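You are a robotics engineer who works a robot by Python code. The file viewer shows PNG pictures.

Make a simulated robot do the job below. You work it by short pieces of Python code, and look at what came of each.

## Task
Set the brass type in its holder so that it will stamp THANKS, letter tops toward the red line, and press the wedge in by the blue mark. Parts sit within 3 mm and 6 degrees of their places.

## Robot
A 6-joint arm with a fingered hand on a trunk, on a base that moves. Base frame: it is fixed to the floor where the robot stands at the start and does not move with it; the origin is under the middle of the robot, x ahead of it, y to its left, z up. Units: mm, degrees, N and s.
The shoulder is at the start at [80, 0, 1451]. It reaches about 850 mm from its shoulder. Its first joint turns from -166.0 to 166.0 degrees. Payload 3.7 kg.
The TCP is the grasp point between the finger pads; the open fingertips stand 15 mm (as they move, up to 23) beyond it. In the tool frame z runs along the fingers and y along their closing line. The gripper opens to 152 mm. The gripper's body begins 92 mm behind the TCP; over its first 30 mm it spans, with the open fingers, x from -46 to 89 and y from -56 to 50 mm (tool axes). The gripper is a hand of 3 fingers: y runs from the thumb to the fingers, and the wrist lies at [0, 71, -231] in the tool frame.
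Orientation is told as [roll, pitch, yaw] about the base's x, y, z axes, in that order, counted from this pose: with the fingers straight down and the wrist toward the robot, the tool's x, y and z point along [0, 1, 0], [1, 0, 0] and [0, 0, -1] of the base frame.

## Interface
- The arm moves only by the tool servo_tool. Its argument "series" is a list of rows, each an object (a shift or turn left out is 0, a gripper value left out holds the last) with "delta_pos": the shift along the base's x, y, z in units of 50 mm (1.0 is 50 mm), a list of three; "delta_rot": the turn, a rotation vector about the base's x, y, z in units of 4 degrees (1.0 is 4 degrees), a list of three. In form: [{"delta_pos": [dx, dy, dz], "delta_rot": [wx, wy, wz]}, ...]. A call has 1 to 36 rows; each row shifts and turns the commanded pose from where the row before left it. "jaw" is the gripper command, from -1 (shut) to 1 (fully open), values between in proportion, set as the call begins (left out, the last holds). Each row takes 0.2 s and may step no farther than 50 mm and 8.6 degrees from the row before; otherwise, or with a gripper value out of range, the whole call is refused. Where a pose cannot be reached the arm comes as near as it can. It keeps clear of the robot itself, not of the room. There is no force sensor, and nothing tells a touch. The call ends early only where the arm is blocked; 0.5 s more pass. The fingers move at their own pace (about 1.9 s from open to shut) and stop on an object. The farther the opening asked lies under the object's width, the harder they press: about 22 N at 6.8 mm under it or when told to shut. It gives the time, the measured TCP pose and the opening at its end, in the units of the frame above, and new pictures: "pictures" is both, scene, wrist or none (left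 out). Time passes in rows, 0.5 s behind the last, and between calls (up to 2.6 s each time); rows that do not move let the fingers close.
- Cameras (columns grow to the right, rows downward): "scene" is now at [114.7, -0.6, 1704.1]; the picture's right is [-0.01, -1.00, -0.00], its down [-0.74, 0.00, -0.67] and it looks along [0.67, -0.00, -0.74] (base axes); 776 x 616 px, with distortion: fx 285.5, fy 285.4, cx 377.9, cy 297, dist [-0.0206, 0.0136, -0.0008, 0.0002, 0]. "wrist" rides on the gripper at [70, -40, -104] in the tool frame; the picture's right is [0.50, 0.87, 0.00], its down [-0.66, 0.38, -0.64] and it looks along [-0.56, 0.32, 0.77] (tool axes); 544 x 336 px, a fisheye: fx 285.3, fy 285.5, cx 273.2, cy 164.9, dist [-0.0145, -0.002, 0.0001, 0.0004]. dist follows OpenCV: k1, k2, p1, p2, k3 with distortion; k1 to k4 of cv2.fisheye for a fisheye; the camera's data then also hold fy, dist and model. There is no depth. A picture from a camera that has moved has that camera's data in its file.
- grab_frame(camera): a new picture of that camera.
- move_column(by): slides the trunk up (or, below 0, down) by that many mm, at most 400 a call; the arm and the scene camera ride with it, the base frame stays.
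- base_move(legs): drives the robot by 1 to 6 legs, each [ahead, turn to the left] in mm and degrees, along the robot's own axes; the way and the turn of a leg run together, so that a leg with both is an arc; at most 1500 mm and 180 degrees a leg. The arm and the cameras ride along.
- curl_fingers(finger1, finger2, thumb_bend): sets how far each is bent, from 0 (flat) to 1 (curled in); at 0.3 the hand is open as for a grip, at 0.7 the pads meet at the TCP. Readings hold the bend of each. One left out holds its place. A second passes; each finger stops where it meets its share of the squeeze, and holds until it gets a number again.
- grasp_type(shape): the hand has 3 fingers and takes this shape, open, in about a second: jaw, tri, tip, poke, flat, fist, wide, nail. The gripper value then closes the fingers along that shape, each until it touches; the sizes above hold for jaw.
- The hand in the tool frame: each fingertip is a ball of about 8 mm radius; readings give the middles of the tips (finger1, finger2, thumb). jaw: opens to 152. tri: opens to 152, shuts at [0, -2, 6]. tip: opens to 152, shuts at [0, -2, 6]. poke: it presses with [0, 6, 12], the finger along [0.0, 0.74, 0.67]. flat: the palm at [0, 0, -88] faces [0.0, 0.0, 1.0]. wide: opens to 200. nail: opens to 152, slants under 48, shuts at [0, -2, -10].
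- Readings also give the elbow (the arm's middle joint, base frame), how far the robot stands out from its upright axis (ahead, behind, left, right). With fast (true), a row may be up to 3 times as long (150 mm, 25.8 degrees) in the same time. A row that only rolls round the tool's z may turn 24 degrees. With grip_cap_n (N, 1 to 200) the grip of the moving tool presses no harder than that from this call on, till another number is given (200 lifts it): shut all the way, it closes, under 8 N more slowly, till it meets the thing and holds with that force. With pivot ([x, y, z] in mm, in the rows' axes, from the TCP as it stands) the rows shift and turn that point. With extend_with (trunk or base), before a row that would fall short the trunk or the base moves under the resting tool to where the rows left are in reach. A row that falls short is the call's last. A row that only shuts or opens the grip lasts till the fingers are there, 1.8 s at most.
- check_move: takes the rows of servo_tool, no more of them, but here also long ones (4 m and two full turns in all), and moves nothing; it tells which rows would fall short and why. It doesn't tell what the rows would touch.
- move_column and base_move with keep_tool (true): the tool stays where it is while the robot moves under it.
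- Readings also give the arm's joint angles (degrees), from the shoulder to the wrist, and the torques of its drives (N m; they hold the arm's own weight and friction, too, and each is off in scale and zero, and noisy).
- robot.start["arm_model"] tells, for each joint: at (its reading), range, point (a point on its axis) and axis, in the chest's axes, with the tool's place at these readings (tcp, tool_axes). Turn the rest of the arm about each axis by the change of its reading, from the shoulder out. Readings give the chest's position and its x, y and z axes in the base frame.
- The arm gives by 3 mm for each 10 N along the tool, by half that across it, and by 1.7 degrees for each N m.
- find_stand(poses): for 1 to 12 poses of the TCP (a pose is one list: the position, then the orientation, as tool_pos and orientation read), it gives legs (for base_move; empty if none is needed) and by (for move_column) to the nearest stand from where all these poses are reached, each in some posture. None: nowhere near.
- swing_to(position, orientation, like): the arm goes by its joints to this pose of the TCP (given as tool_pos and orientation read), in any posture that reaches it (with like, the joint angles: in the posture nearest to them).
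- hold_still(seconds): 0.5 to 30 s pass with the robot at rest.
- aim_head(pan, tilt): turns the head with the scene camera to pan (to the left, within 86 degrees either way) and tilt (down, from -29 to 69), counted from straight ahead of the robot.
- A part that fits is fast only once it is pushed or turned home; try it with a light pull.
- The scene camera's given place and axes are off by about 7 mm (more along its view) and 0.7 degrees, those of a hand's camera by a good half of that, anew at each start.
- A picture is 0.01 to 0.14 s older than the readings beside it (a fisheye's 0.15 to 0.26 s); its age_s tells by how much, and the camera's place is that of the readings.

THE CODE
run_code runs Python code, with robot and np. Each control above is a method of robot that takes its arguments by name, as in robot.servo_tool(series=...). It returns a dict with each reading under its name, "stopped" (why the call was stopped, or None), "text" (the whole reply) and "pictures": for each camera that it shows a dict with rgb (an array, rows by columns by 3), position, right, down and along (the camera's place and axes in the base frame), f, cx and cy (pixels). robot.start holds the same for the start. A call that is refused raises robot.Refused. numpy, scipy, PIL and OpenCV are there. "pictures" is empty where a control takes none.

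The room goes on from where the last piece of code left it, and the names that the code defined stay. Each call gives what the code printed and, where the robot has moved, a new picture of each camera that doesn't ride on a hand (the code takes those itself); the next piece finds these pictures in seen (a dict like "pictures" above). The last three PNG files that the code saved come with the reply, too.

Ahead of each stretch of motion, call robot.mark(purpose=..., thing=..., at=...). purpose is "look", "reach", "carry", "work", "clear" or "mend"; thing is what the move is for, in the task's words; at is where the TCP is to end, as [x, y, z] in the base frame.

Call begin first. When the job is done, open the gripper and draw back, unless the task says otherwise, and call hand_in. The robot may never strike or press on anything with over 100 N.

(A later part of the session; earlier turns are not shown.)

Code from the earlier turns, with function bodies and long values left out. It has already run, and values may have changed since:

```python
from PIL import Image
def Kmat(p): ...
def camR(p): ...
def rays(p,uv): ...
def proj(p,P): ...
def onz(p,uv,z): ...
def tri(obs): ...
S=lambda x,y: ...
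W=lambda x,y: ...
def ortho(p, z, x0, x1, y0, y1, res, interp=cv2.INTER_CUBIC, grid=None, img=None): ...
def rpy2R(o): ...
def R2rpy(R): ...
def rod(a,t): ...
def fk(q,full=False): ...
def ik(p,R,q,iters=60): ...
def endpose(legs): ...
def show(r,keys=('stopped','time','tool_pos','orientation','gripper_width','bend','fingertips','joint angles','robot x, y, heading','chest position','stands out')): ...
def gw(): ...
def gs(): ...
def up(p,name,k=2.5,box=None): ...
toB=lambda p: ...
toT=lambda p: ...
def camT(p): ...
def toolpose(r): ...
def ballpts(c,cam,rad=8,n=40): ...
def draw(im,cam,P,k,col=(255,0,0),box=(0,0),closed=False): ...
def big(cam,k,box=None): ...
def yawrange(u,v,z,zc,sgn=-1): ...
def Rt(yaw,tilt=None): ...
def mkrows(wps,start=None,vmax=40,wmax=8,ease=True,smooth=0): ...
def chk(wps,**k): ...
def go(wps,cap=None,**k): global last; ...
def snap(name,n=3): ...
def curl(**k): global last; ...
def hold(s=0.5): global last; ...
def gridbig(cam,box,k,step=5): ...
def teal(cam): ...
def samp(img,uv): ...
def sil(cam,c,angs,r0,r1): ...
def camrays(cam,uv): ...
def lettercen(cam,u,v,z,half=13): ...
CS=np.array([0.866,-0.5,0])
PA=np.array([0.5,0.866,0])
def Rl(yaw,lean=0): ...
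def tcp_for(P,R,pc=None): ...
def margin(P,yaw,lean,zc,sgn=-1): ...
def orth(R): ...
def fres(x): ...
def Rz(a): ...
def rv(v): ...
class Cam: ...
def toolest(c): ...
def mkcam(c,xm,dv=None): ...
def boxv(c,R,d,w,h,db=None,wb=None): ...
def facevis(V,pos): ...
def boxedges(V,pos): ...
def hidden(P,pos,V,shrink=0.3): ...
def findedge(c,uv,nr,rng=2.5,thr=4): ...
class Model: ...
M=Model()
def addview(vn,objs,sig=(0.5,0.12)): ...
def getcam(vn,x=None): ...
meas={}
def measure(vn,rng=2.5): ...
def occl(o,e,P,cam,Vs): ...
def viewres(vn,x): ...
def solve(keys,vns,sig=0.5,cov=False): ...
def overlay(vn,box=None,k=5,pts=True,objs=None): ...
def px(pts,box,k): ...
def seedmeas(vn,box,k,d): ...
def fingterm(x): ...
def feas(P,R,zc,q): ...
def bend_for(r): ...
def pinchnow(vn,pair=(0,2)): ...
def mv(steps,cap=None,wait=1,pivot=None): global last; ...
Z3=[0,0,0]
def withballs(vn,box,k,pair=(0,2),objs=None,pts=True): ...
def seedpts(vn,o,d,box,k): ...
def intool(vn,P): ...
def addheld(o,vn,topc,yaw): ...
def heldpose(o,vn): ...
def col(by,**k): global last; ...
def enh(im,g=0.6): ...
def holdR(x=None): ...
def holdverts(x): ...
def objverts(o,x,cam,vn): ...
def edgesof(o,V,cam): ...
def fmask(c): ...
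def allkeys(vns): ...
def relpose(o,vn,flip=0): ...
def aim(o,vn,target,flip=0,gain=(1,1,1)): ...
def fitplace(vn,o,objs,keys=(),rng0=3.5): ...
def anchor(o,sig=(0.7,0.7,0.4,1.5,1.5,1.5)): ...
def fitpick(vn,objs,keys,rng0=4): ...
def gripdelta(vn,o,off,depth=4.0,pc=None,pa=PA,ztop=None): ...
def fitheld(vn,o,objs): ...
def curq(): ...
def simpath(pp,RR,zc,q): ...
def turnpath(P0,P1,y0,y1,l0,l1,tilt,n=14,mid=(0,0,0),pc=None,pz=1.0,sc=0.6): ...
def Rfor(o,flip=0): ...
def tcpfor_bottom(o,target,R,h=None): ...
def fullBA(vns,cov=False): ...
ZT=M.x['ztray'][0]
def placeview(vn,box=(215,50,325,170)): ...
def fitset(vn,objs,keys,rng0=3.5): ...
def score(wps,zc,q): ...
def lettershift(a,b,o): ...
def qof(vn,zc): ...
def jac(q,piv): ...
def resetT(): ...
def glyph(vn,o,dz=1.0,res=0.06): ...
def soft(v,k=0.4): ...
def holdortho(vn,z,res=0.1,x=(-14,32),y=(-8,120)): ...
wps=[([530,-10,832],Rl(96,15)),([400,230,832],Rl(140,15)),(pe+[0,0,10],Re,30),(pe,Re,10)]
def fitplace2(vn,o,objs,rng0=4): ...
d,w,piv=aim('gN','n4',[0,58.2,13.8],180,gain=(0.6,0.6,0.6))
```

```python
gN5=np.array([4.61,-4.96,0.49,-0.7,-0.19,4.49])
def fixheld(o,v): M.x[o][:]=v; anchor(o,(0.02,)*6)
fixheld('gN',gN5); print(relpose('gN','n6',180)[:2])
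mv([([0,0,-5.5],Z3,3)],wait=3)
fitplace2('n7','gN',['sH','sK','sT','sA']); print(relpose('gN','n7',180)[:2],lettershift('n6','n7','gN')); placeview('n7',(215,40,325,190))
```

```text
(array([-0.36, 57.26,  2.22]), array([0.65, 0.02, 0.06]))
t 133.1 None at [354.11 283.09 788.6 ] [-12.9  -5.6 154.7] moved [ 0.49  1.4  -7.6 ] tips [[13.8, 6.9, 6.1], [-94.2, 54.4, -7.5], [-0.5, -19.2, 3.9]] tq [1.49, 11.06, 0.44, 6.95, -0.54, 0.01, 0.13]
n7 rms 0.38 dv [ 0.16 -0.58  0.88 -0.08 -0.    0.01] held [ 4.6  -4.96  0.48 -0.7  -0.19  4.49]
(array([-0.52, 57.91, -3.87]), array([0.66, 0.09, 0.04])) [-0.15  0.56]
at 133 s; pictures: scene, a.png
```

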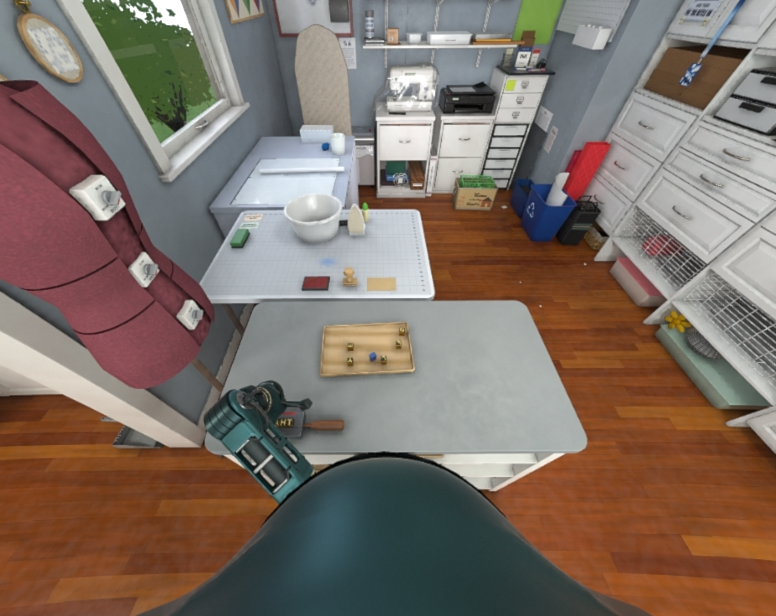

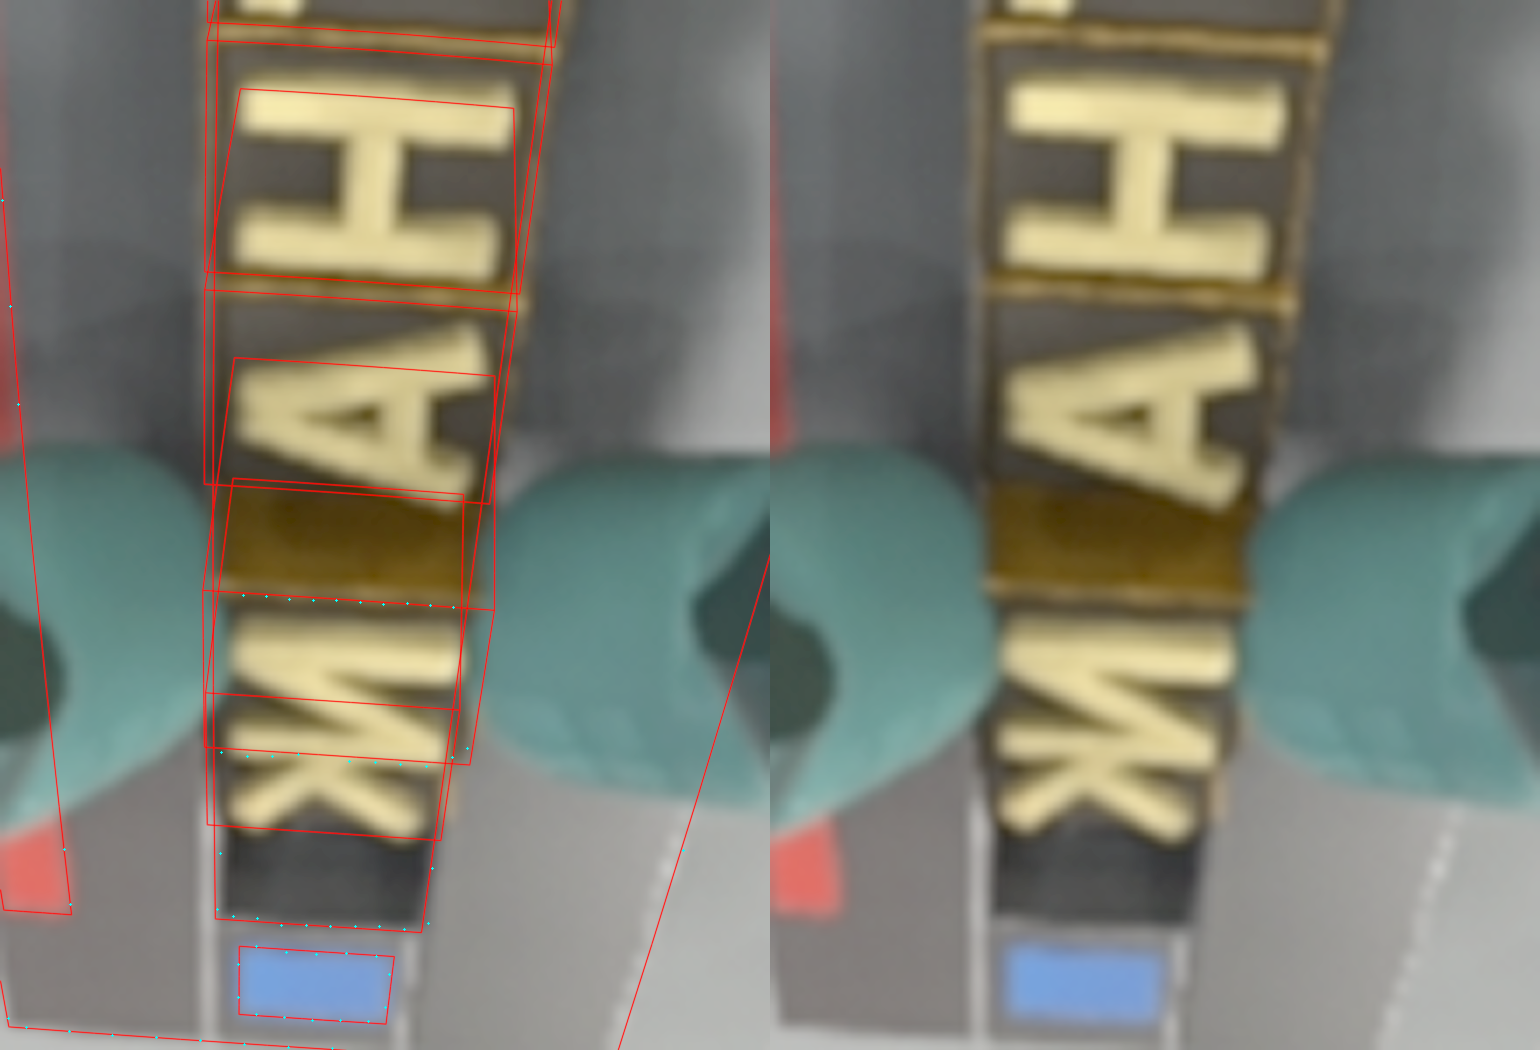

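```python
mv([([0.15,-0.3,-3.8],Z3,2)],wait=0)
robot.mark(purpose='clear',thing='type N',at=toB([356,283,818]).tolist())
curl(finger1=0.62,thumb_bend=0.62)
mv([([0,0,10],Z3,1),([0,0,22],Z3,1)],wait=3)
M.add('sN',[0,57.5,0],[0.5,2,1.5])
def fitholdonly(vn,objs):
    V=snap(vn); addview(vn,['hold']+objs,sig=(0.8,0.12))
    for it in range(4): measure(vn,3.5 if it<2 else 1.5); meas[vn]=[m for m in meas[vn] if m[0]=='hold']; solve(['dv_'+vn],[vn])
    print('dv',M.x['dv_'+vn])
fitholdonly('n8',['sT','sH','sA','sN','sK'])
Image.fromarray(np.vstack([holdortho('n8',12.3),holdortho('a8',12.3)])).save('a.png')
a=M.x['tS']; RS=Rl(a[2]-30,25)
wps=[([400,235,832],Rl(143,16)),([560,20,835],Rl(85,23)),(tcp_for([a[0]-8,a[1]+10,ZT+32],RS),RS,30),(tcp_for([a[0],a[1],ZT+18],RS),RS,15)]
rows,pp,RR=mkrows(wps,vmax=45); Q=simpath(pp,RR,1260,curq()); print(Q[:,6].max(),Q[:,4].min(),Q[:,2].min(),feas(tcp_for([a[0],a[1],763],RS),RS,1260,Q[-1,:6])); chk(wps,vmax=45)
```

```text
t 133.8 None at [355.51 282.38 787.3 ] [-12.8  -5.7 154.7] moved [ 1.39 -0.71 -1.3 ] tips [[13.8, 6.9, 6.1], [-94.2, 54.4, -7.5], [-0.5, -19.2, 3.9]] tq [1.62, 10.96, 0.8, 6.79, -0.46, 0.15, 0.2]
t 134.9 None bend [0.62, 0.09, 0.62] tips [[20.3, 12.3, 5.8], [-94.2, 54.4, -7.5], [0.3, -24.2, 6.8]] w 25.9 at [355.37 282.44 787.4 ] [-12.8  -5.7 154.7]
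t 135.9 None at [354.65 282.34 818.5 ] [-12.8  -5.7 154.7] moved [-0.72 -0.09 31.1 ] tips [[20.3, 12.3, 5.8], [-94.2, 54.4, -7.5], [0.3, -24.2, 6.8]] tq [1.71, 12.49, 0.65, 6.02, -0.54, 0.16, 0.19]
dv [-0.42 -0.38 -0.14 -0.04  0.    0.04]
0.026895756447225732 -105.95669275662102 56.88650286116839 [  1.13  40.63  51.07 -33.9  -91.39 -49.96]
16 rows: every row is in reach
fingertips at the last pose, as now bent (base frame): [[843.0, -399.0, 786.0], [924.0, -466.0, 849.0], [823.0, -436.0, 786.0]]
at 136 s; pictures: scene, a.png
```

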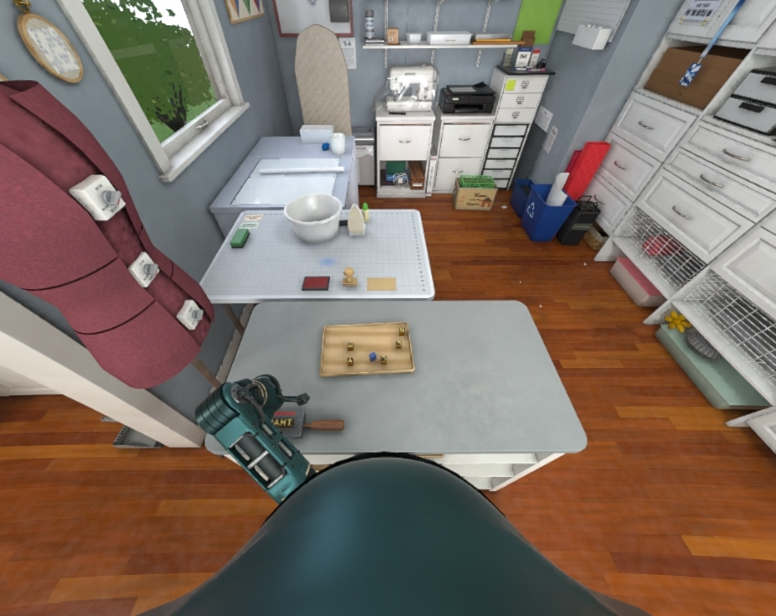

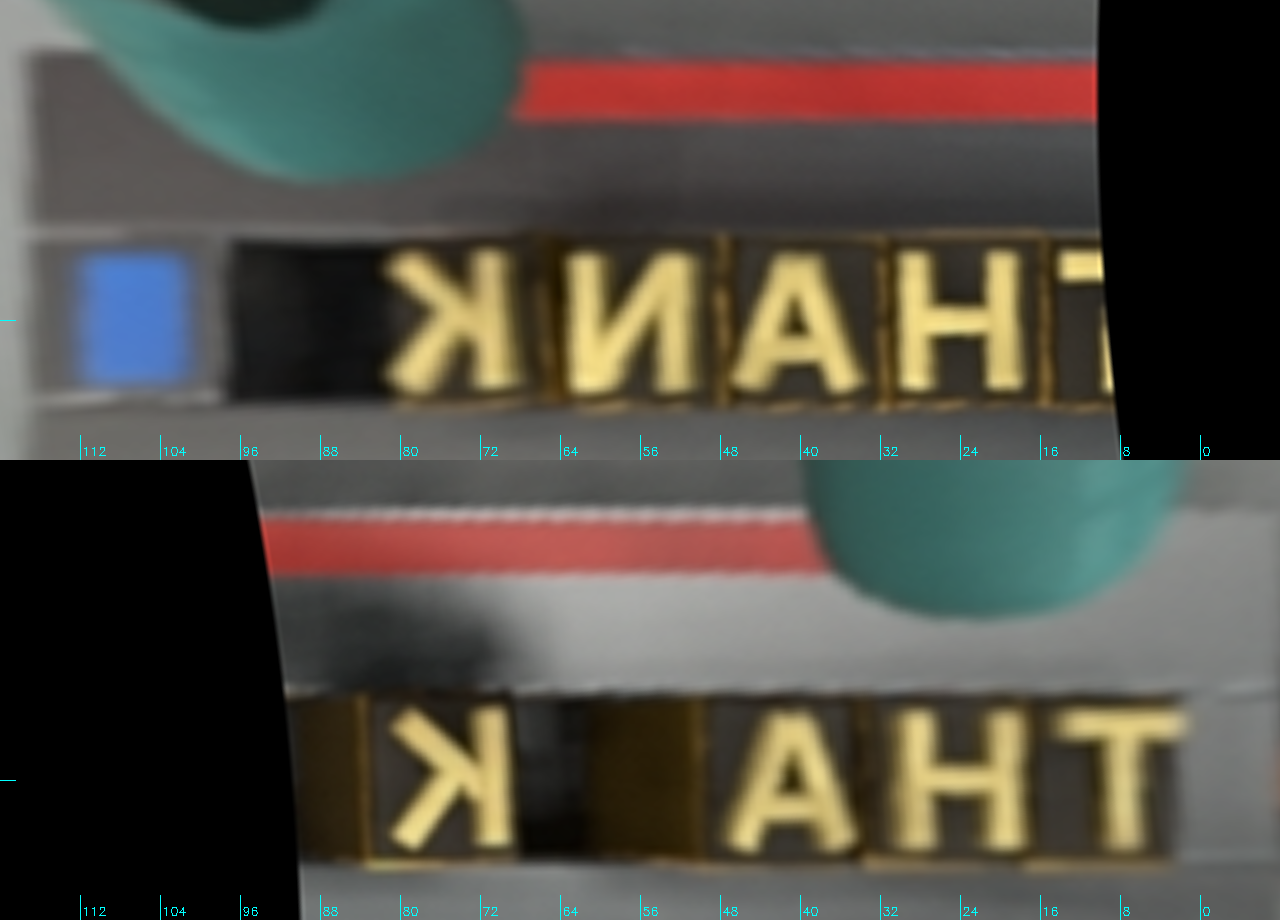

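```python
M.x['sN'][:]=[0,56.9,0]; M.x['sK'][:]=[0,75,0]
robot.mark(purpose='reach',thing='type S',at=toB(tcp_for([a[0],a[1],ZT-4],RS)).tolist())
go(wps,vmax=45); hold(0.6)
fitpick('s1',['tS','tF','tJ','wedge','tE'],['tS'],rng0=4)
d,dy,piv=gripdelta('s1','tS',0)
Image.fromarray(withballs('s1',(0,0,544,240),2.6)).save('a.png')
```

```text
t 139.6 at [652.1  -78.35 796.8 ] [-21.7 -12.5  57.8] err [ 0.27 -2.2   0.42] [ 0.41  0.08 -0.08] q [1.7, 40.2, 0.0, 57.0, -33.7, -95.8, -53.3]
t 140.2 bend [0.62, 0.09, 0.62] tips [[20.3, 12.3, 5.8], [-94.2, 54.4, -7.5], [0.3, -24.2, 6.8]] at [652.04 -78.48 796.4 ] [-21.7 -12.4  57.8]
s1 rms 0.46 dv [ 1.37  0.21 -0.22  0.01  0.01  0.  ] [('tS', array([646.48, -76.36,  84.71]))]
to go [ -1.22   2.05 -21.73] along pinch 1.82 yaw -0.89
at 140 s; pictures: scene, a.png
```

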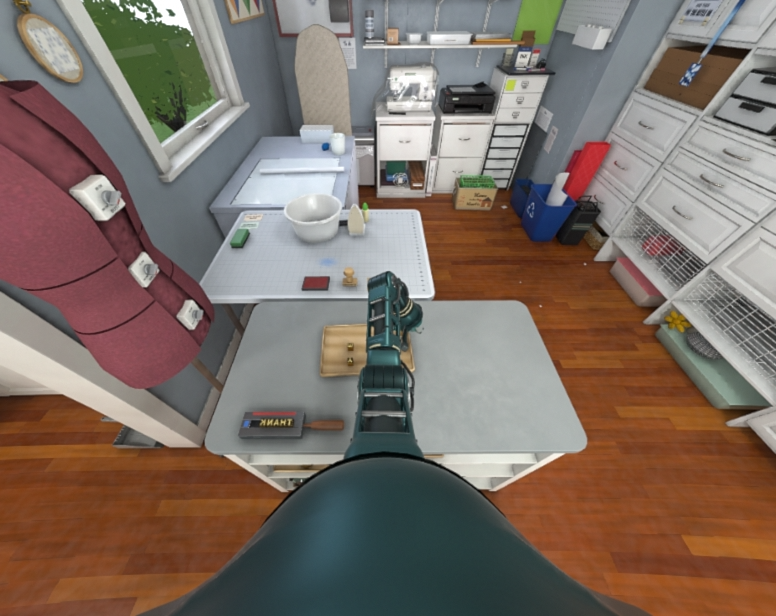

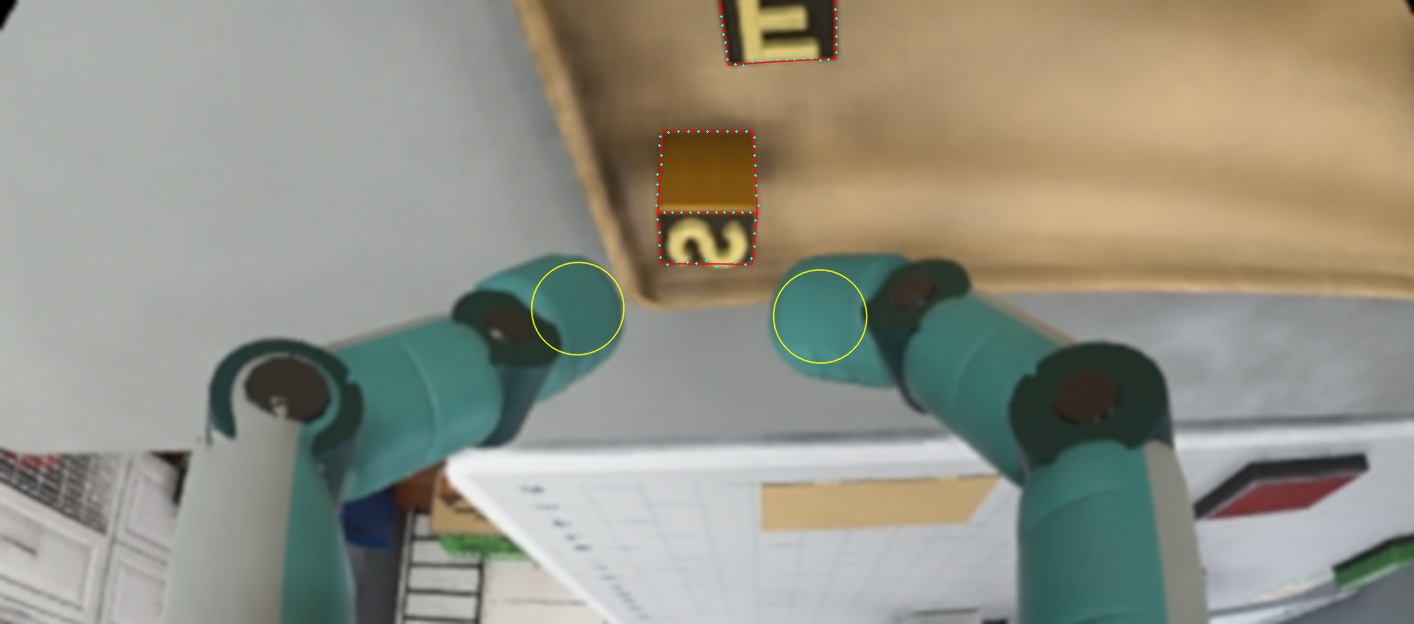

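```python
ims=[]
for z in (754,758):
    ims.append(np.vstack([ortho(getcam(vn).d(),z,610,695,-125,-55,0.2,grid=10) for vn in('s1','a2')]))
Image.fromarray(np.hstack(ims)).save('a.png')
```

```text
at 140 s; pictures: a.png
```

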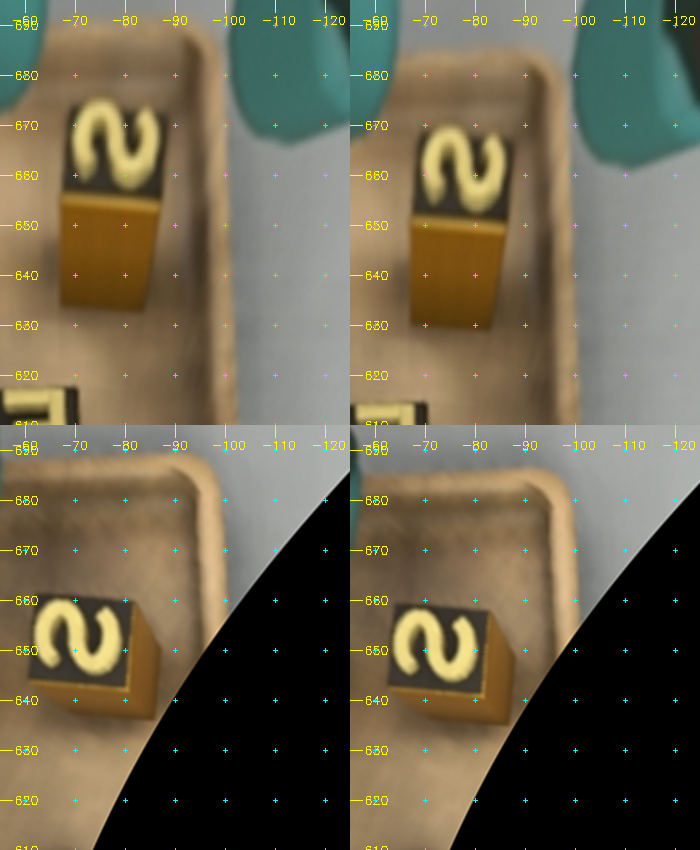

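```python
d,dy,piv=gripdelta('s1','tS',0,depth=3.6)
mv([([soft(d[0],.3),soft(d[1],.2),-8],[0,0,dy],1),([0,0,d[2]+8],Z3,2)],pivot=piv,wait=3)
fitpick('s2',['tS','tF'],[])
d,dy,piv=gripdelta('s2','tS',0,depth=3.6)
Image.fromarray(withballs('s2',(130,0,410,180),5)).save('a.png')
```

```text
to go [ -1.22   2.05 -21.33] along pinch 1.82 yaw -0.89
t 141.4 None at [650.81 -74.33 775.5 ] [-22.  -11.9  57.2] moved [ -1.23   4.15 -20.9 ] tips [[20.3, 12.3, 5.8], [-94.2, 54.4, -7.5], [0.3, -24.2, 6.8]] tq [1.51, 20.98, 0.68, 6.6, -0.79, -0.11, 0.15]
s2 rms 0.55 dv [ 0.94 -0.92 -0.63 -0.01 -0.09 -0.  ] []
to go [ 0.03 -0.09 -0.07] along pinch -0.09 yaw -0.12
at 141 s; pictures: scene, a.png
```

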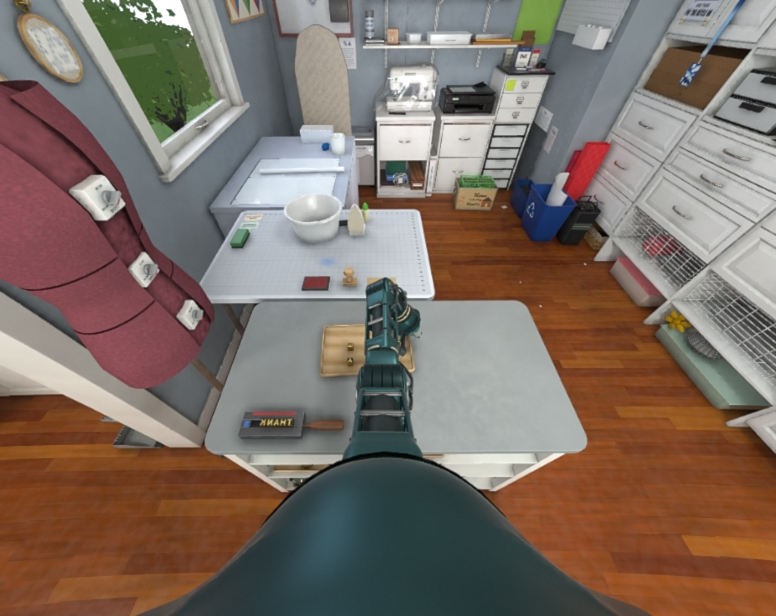

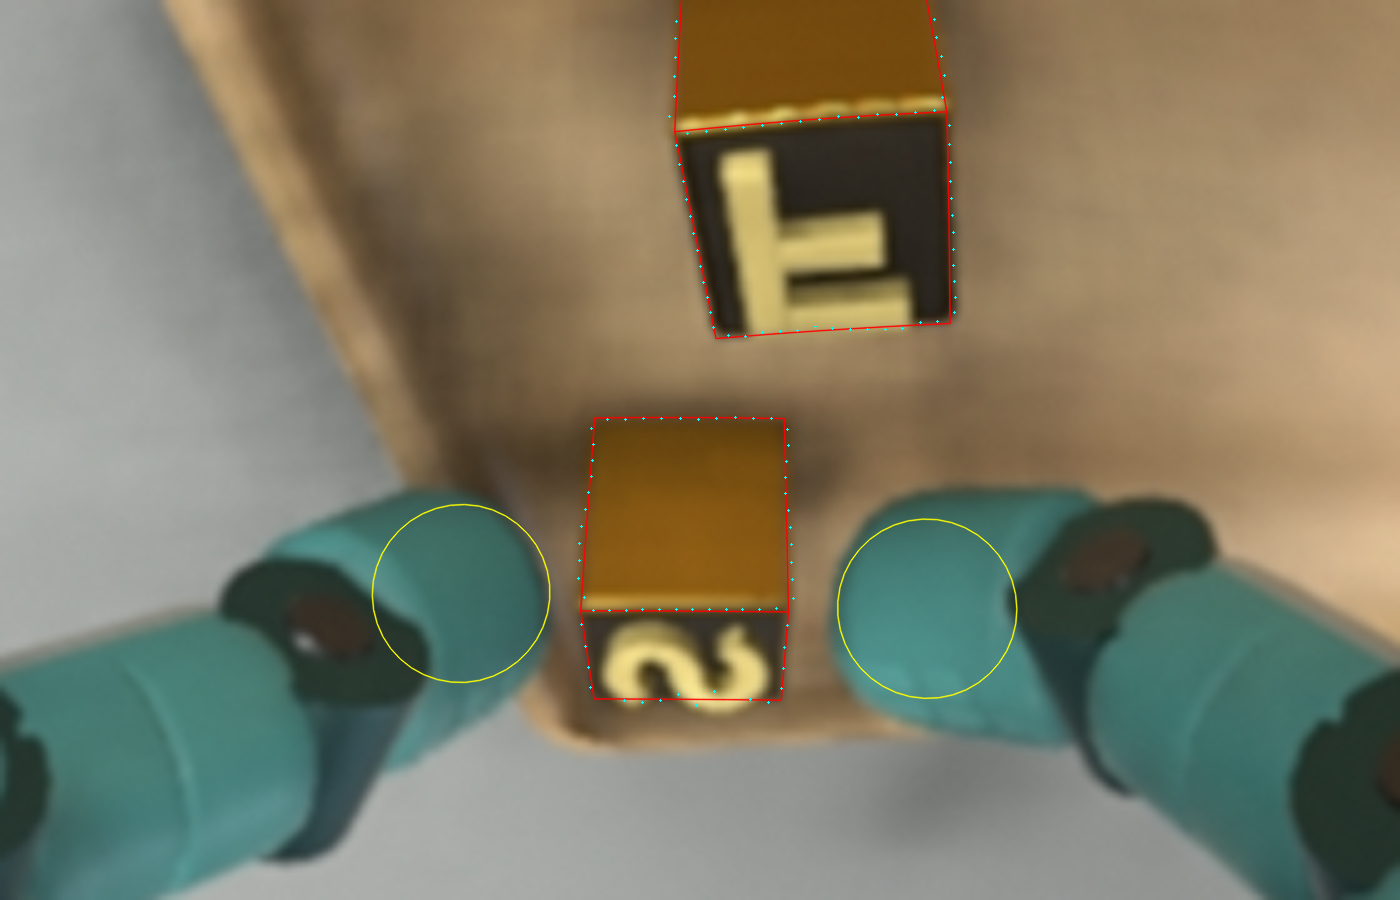

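```python
curl(finger1=0.66,thumb_bend=0.65)
robot.mark(purpose='carry',thing='type S',at=toB([357,314,790]).tolist())
mv([([0,0,0],Z3,1),([0,0,8],Z3,1),([0,0,28],Z3,2)],wait=3)
a=M.x['tS']; cam=getcam('s2'); addheld('gS','s2',np.array([a[0],a[1],ZT])-cam.tR@(PA*0.4+CS*1.2),a[2]); M.prior['gS'][1][2]=0.5; print(M.x['gS'])
fitheld('s3','gS',['tF'])
Image.fromarray(withballs('s3',(130,0,410,180),5)).save('a.png')
Re=Rfor('gS',180); pe=tcpfor_bottom('gS',[0,95,17],Re); print(R2rpy(Re),pe)
wps=[([590,-10,836],Rl(76,25)),([400,270,836],Rl(140,25)),(pe+[0,0,10],Re,30),(pe,Re,10)]
rows,pp,RR=mkrows(wps,vmax=45); Q=simpath(pp,RR,1260,curq()); print(Q[:,6].max(),Q[:,4].min(),Q[:,2].min()); chk(wps,vmax=45)
```

```text
t 142.7 None bend [0.66, 0.09, 0.64] tips [[13.8, 8.6, 6.3], [-94.2, 54.4, -7.5], [-0.6, -18.9, 6.4]] w 15.3 at [650.05 -74.33 774.6 ] [-22.  -11.9  57.2]
t 144.2 None at [649.21 -75.67 809.7 ] [-22.  -11.9  57.2] moved [-0.84 -1.34 35.1 ] tips [[13.8, 8.6, 6.3], [-94.2, 54.4, -7.5], [0.2, -18.2, 7.5]] tq [1.62, 23.12, 0.68, 6.75, -0.87, -0.03, 0.16]
[ 5.19 -4.16  3.11  0.    0.    0.  ]
gS [ 5.19 -4.1   2.77 -3.4   1.11  2.83] +- [0.22 0.19 0.38 1.41 0.81 1.23]
rms {'s3': 0.46}
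[645.67 -77.42 804.88] [-0.62 -4.4  83.64]
[-23.39  -7.71 153.53] [356.37 317.33 813.01]
0.04950298667698047 -105.03265272882946 60.1831267526454
15 rows: every row is in reach
fingertips at the last pose, as now bent (base frame): [[712.0, 58.0, 804.0], [759.0, 147.0, 865.0], [739.0, 46.0, 805.0]]
at 144 s; pictures: scene, a.png
```

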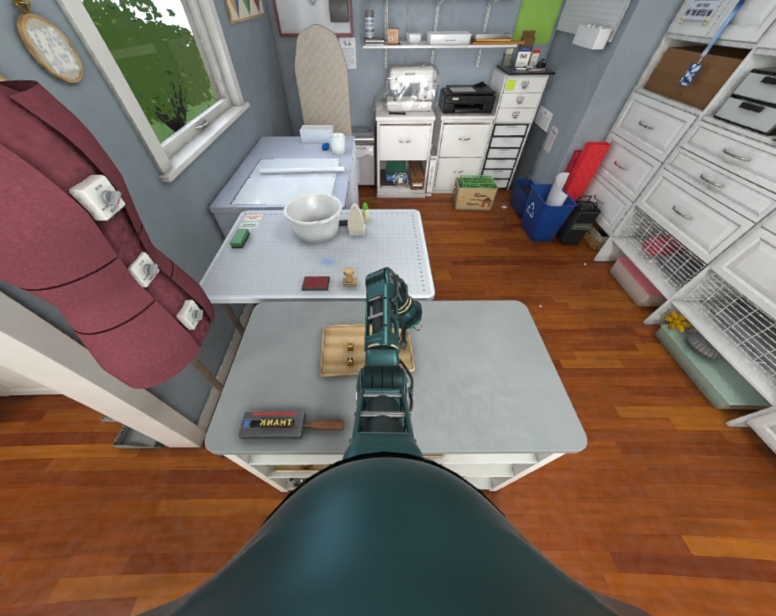

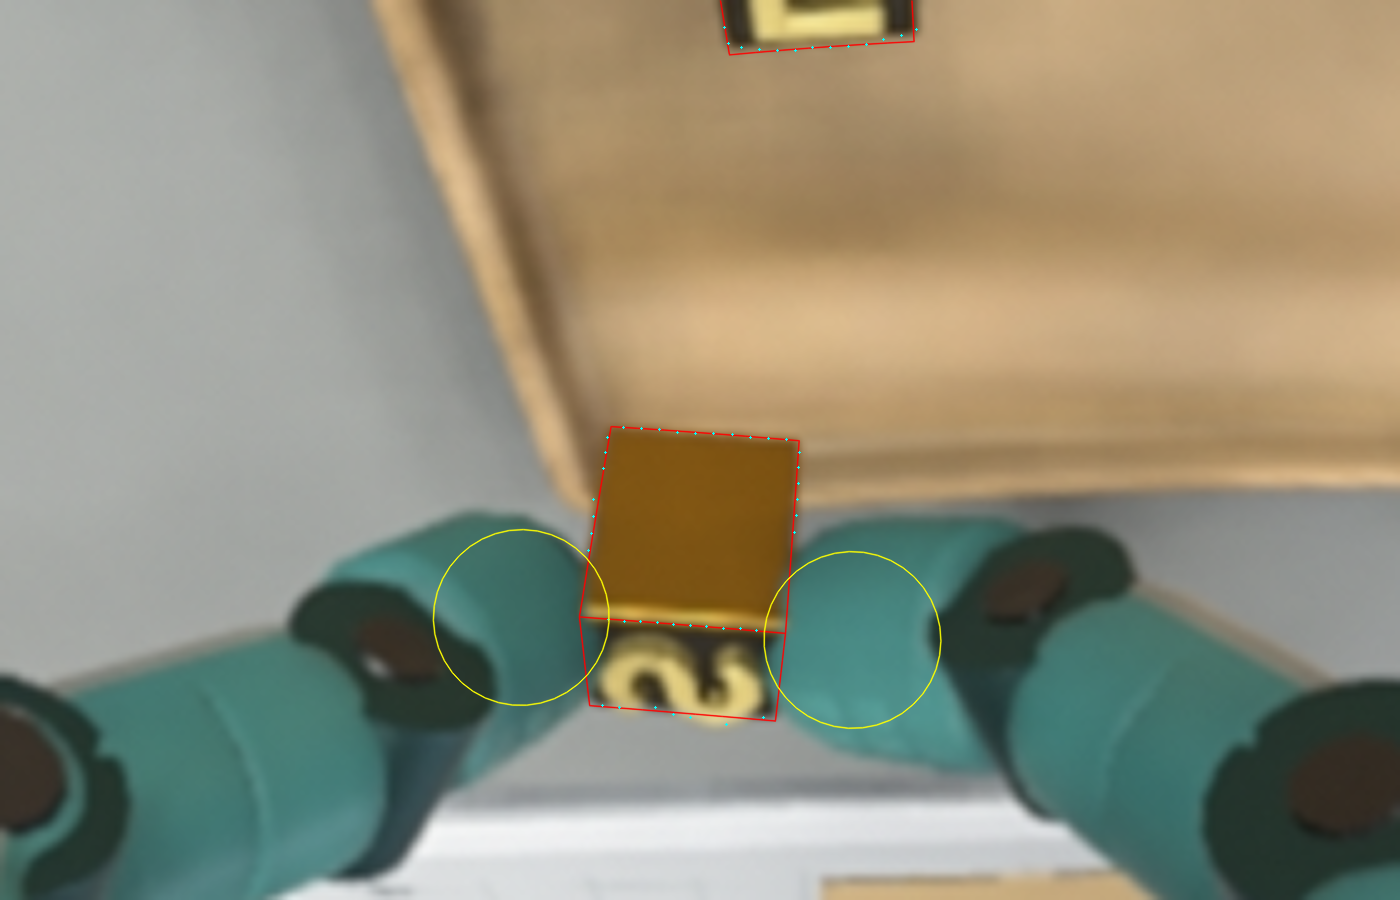

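```python
go(wps,vmax=45); hold(0.6)
anchor('gS',(1,1,0.3,1.5,1.5,1.5)); fitplace2('s4','gS',['sH','sK','sT','sA','sN']); print(relpose('gS','s4',180)[:2],lettershift('s3','s4','gS'))
Image.fromarray(enh(overlay('s4',(170,0,370,200),5))).save('a.png')
```

```text
t 147.7 at [357.67 317.69 813.  ] [-23.4  -8.3 153.5] err [ 1.31  0.37 -0.01] [ 0.27  0.52 -0.03] q [-51.4, 7.6, 0.0, 113.3, -27.5, -93.0, -100.2]
t 148.3 bend [0.66, 0.09, 0.66] tips [[13.8, 8.6, 6.3], [-94.2, 54.4, -7.5], [0.2, -18.2, 7.5]] at [357.55 317.97 812.6 ] [-23.4  -8.3 153.5]
s4 rms 0.36 dv [ 0.71  0.21  0.17  0.01 -0.02 -0.  ] held [ 5.28 -4.19  2.82 -3.43  1.49  2.19]
(array([ 1.46, 95.41, 16.57]), array([ 0.01, -0.45, -0.6 ])) [-0.22  0.69]
at 148 s; pictures: scene, a.png
```

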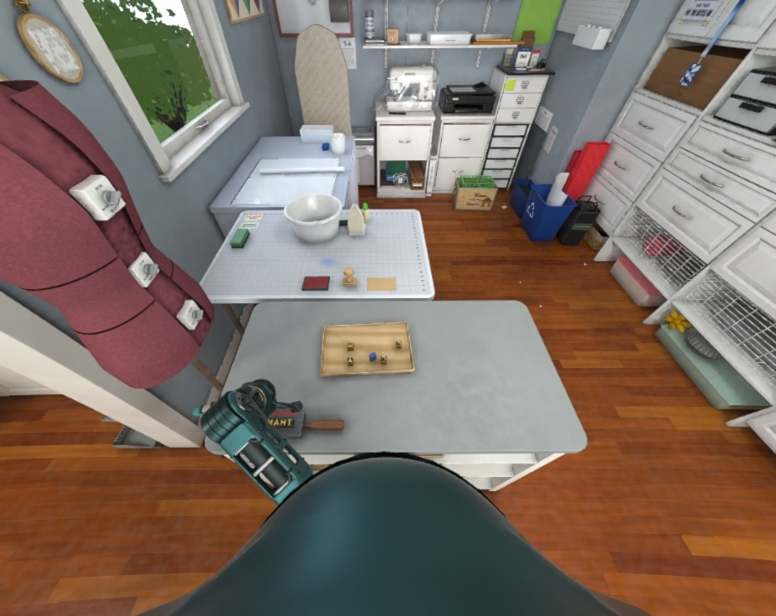

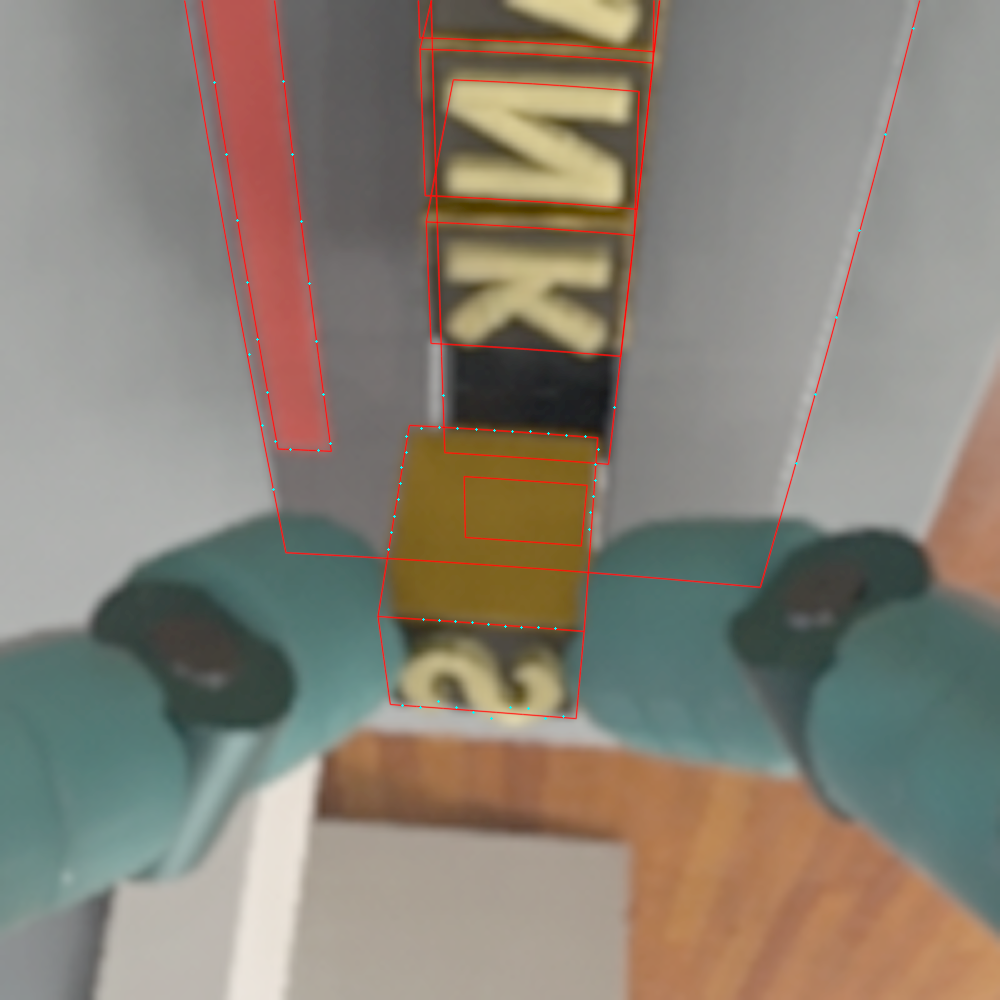

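```python
gS4=np.array([5.24,-4.15,2.8,-3.4,1.3,2.8]); fixheld('gS',gS4)
d,w,piv=aim('gS','s4',[0,95,2.4],180,gain=(0.6,0.6,0.6)); print(d,w)
mv([([soft(d[0]),0,-3],w,1),([0,0,d[2]+3],Z3,3)],pivot=piv,wait=3)
fitplace2('s5','gS',['sH','sK','sT','sA','sN']); print(relpose('gS','s5',180)[:2],lettershift('s4','s5','gS')); placeview('s5',(215,30,325,175))
```

```text
[ -1.39  -0.51 -14.21] [-0.09 -0.36 -0.  ]
t 149.7 None at [357.04 317.64 799.5 ] [-23.7  -7.9 153.4] moved [ -0.51  -0.33 -13.1 ] tips [[13.8, 8.6, 6.3], [-94.2, 54.4, -7.5], [0.2, -18.2, 7.5]] tq [1.7, 11.44, 0.55, 7.48, -0.64, 0.26, 0.16]
s5 rms 0.46 dv [-0.22  0.   -0.31 -0.01  0.    0.02] held [ 5.24 -4.15  2.8  -3.4   1.3   2.8 ]
(array([ 0.99, 95.82,  2.95]), array([-0.17, -0.08,  0.07])) [-0.06  0.04]
at 150 s; pictures: scene, a.png
```

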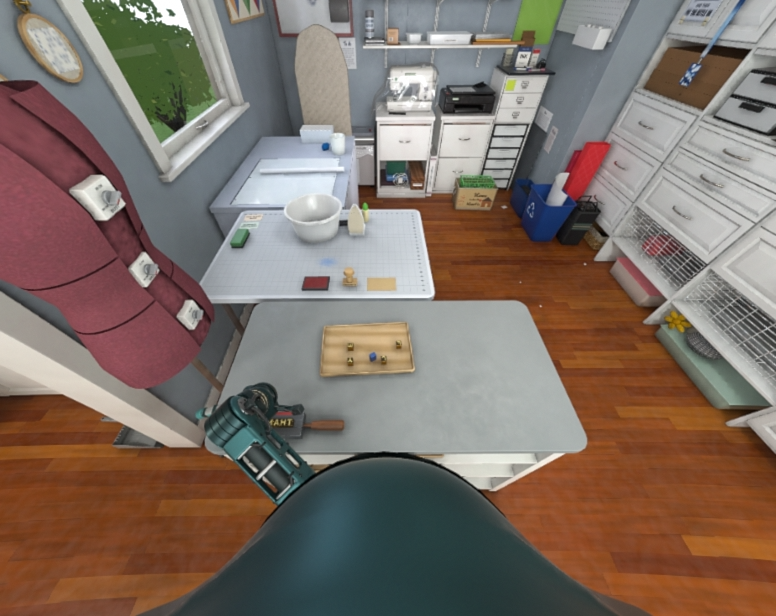

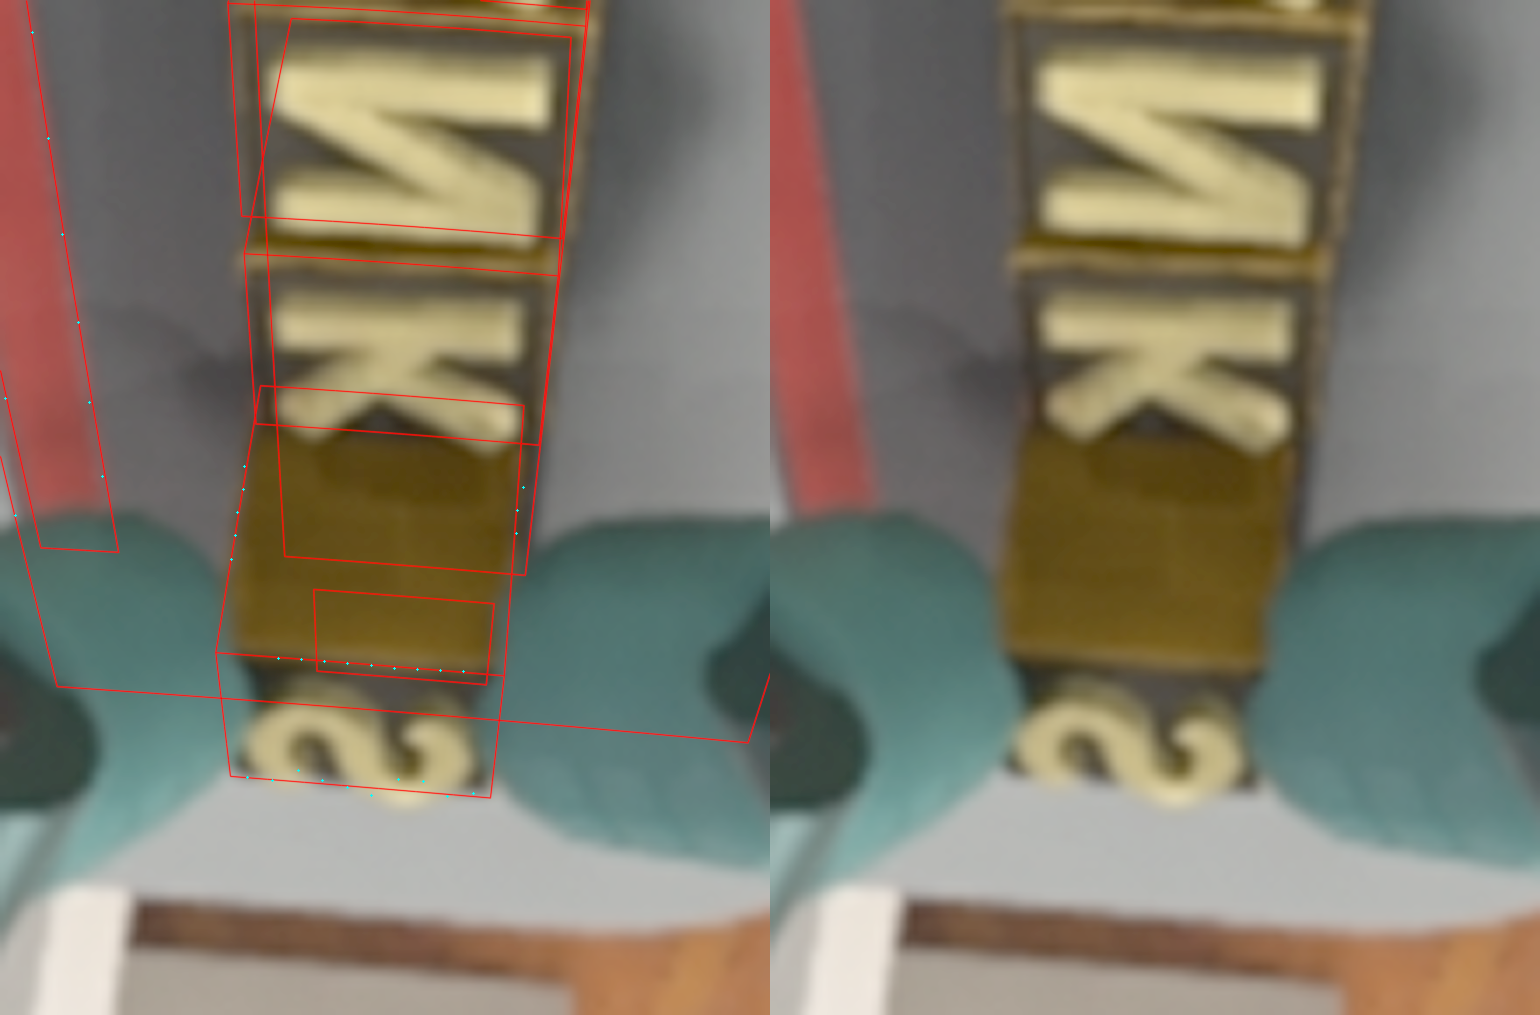

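```python
mv([([-0.85,0,-0.8],Z3,1)],wait=3)
fitplace2('s6','gS',['sH','sK','sT','sA','sN']); print(relpose('gS','s6',180)[:2],lettershift('s5','s6','gS')); placeview('s6',(215,30,325,175))
```

```text
t 150.6 None at [355.04 317.98 798.2 ] [-23.6  -7.8 153.4] moved [-2.    0.34 -1.3 ] tips [[13.8, 8.6, 6.3], [-94.2, 54.4, -7.5], [0.2, -18.2, 7.5]] tq [1.56, 11.33, 0.43, 7.15, -0.59, 0.25, 0.19]
s6 rms 0.47 dv [ 0.48 -0.   -0.02 -0.01 -0.01  0.02] held [ 5.24 -4.15  2.8  -3.4   1.3   2.8 ]
(array([-0.03, 95.08,  1.84]), array([-0.08, -0.04,  0.02])) [-0.06  0.04]
at 151 s; pictures: scene, a.png
```

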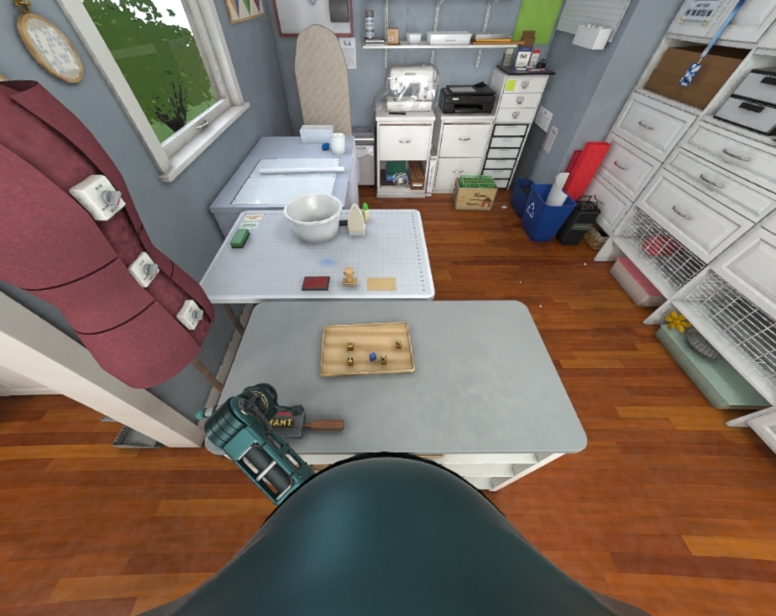

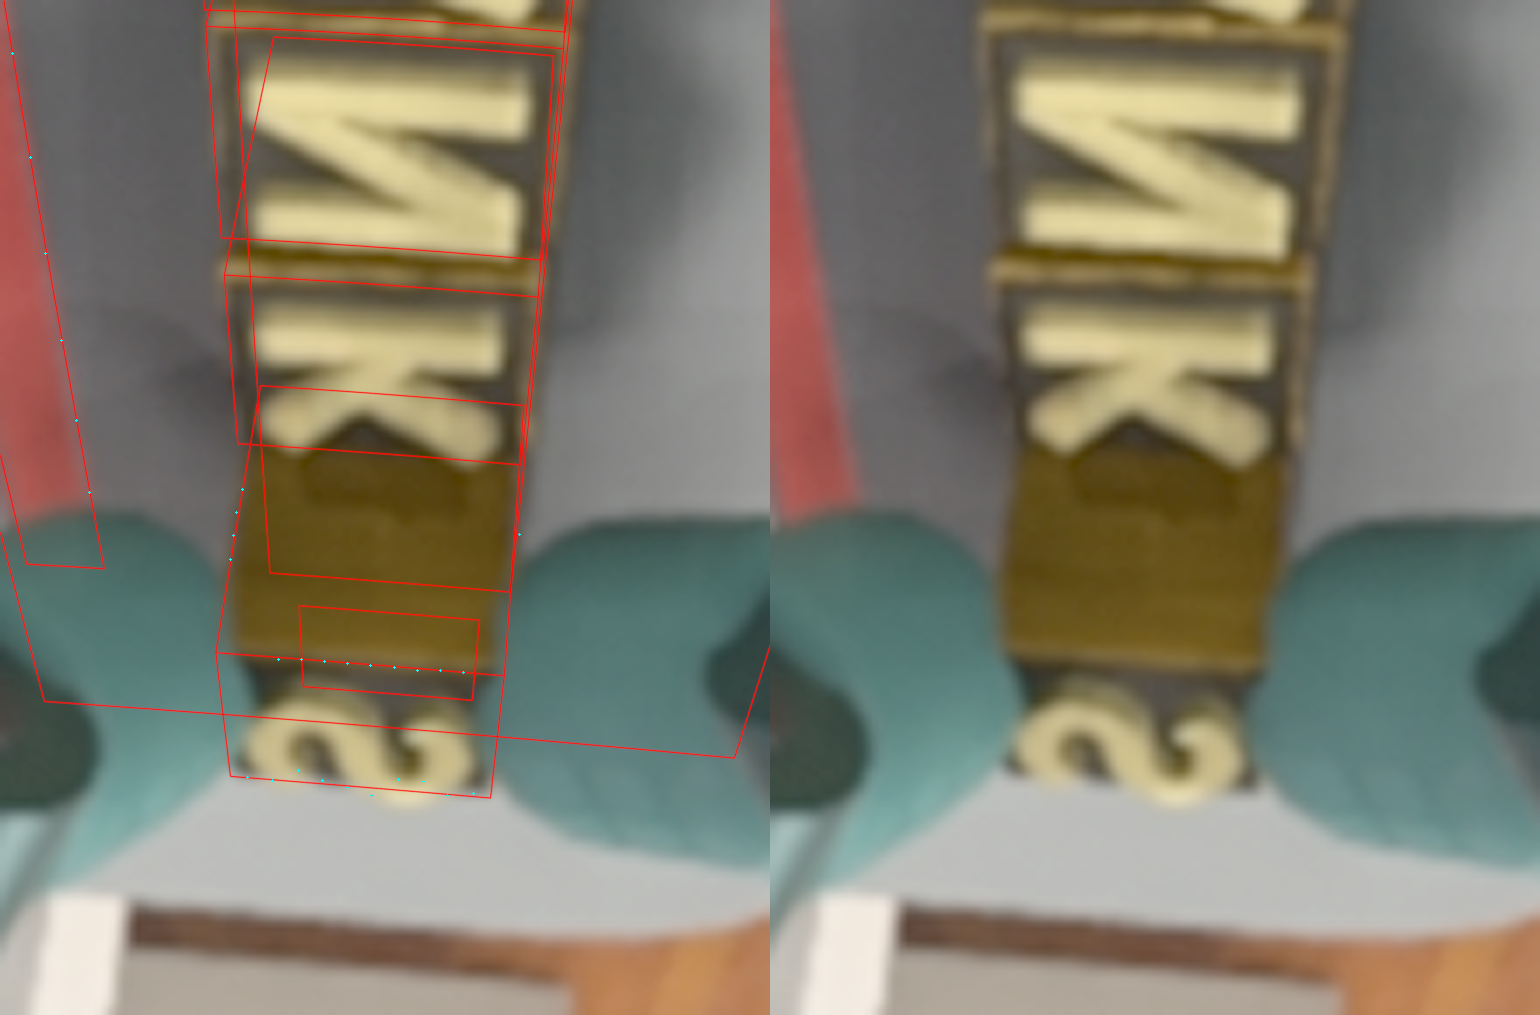

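```python
mv([([0,0,-5.2],Z3,3)],wait=3)
fitplace2('s7','gS',['sH','sK','sT','sA','sN']); print(relpose('gS','s7',180)[:2],lettershift('s6','s7','gS')); placeview('s7',(215,30,325,175))
```

```text
t 151.9 None at [355.9  318.02 793.3 ] [-23.8  -7.9 153.4] moved [ 0.85  0.04 -4.9 ] tips [[13.8, 8.6, 6.3], [-94.2, 54.4, -7.5], [0.2, -18.2, 7.5]] tq [1.58, 11.25, 0.51, 7.13, -0.6, 0.27, 0.17]
s7 rms 0.47 dv [ 0.39 -0.    0.46 -0.01 -0.01  0.01] held [ 5.24 -4.15  2.8  -3.4   1.3   2.8 ]
(array([ 0.21, 95.42, -2.53]), array([-0.19, -0.05,  0.02])) [ 0.02 -0.07]
at 152 s; pictures: scene, a.png
```

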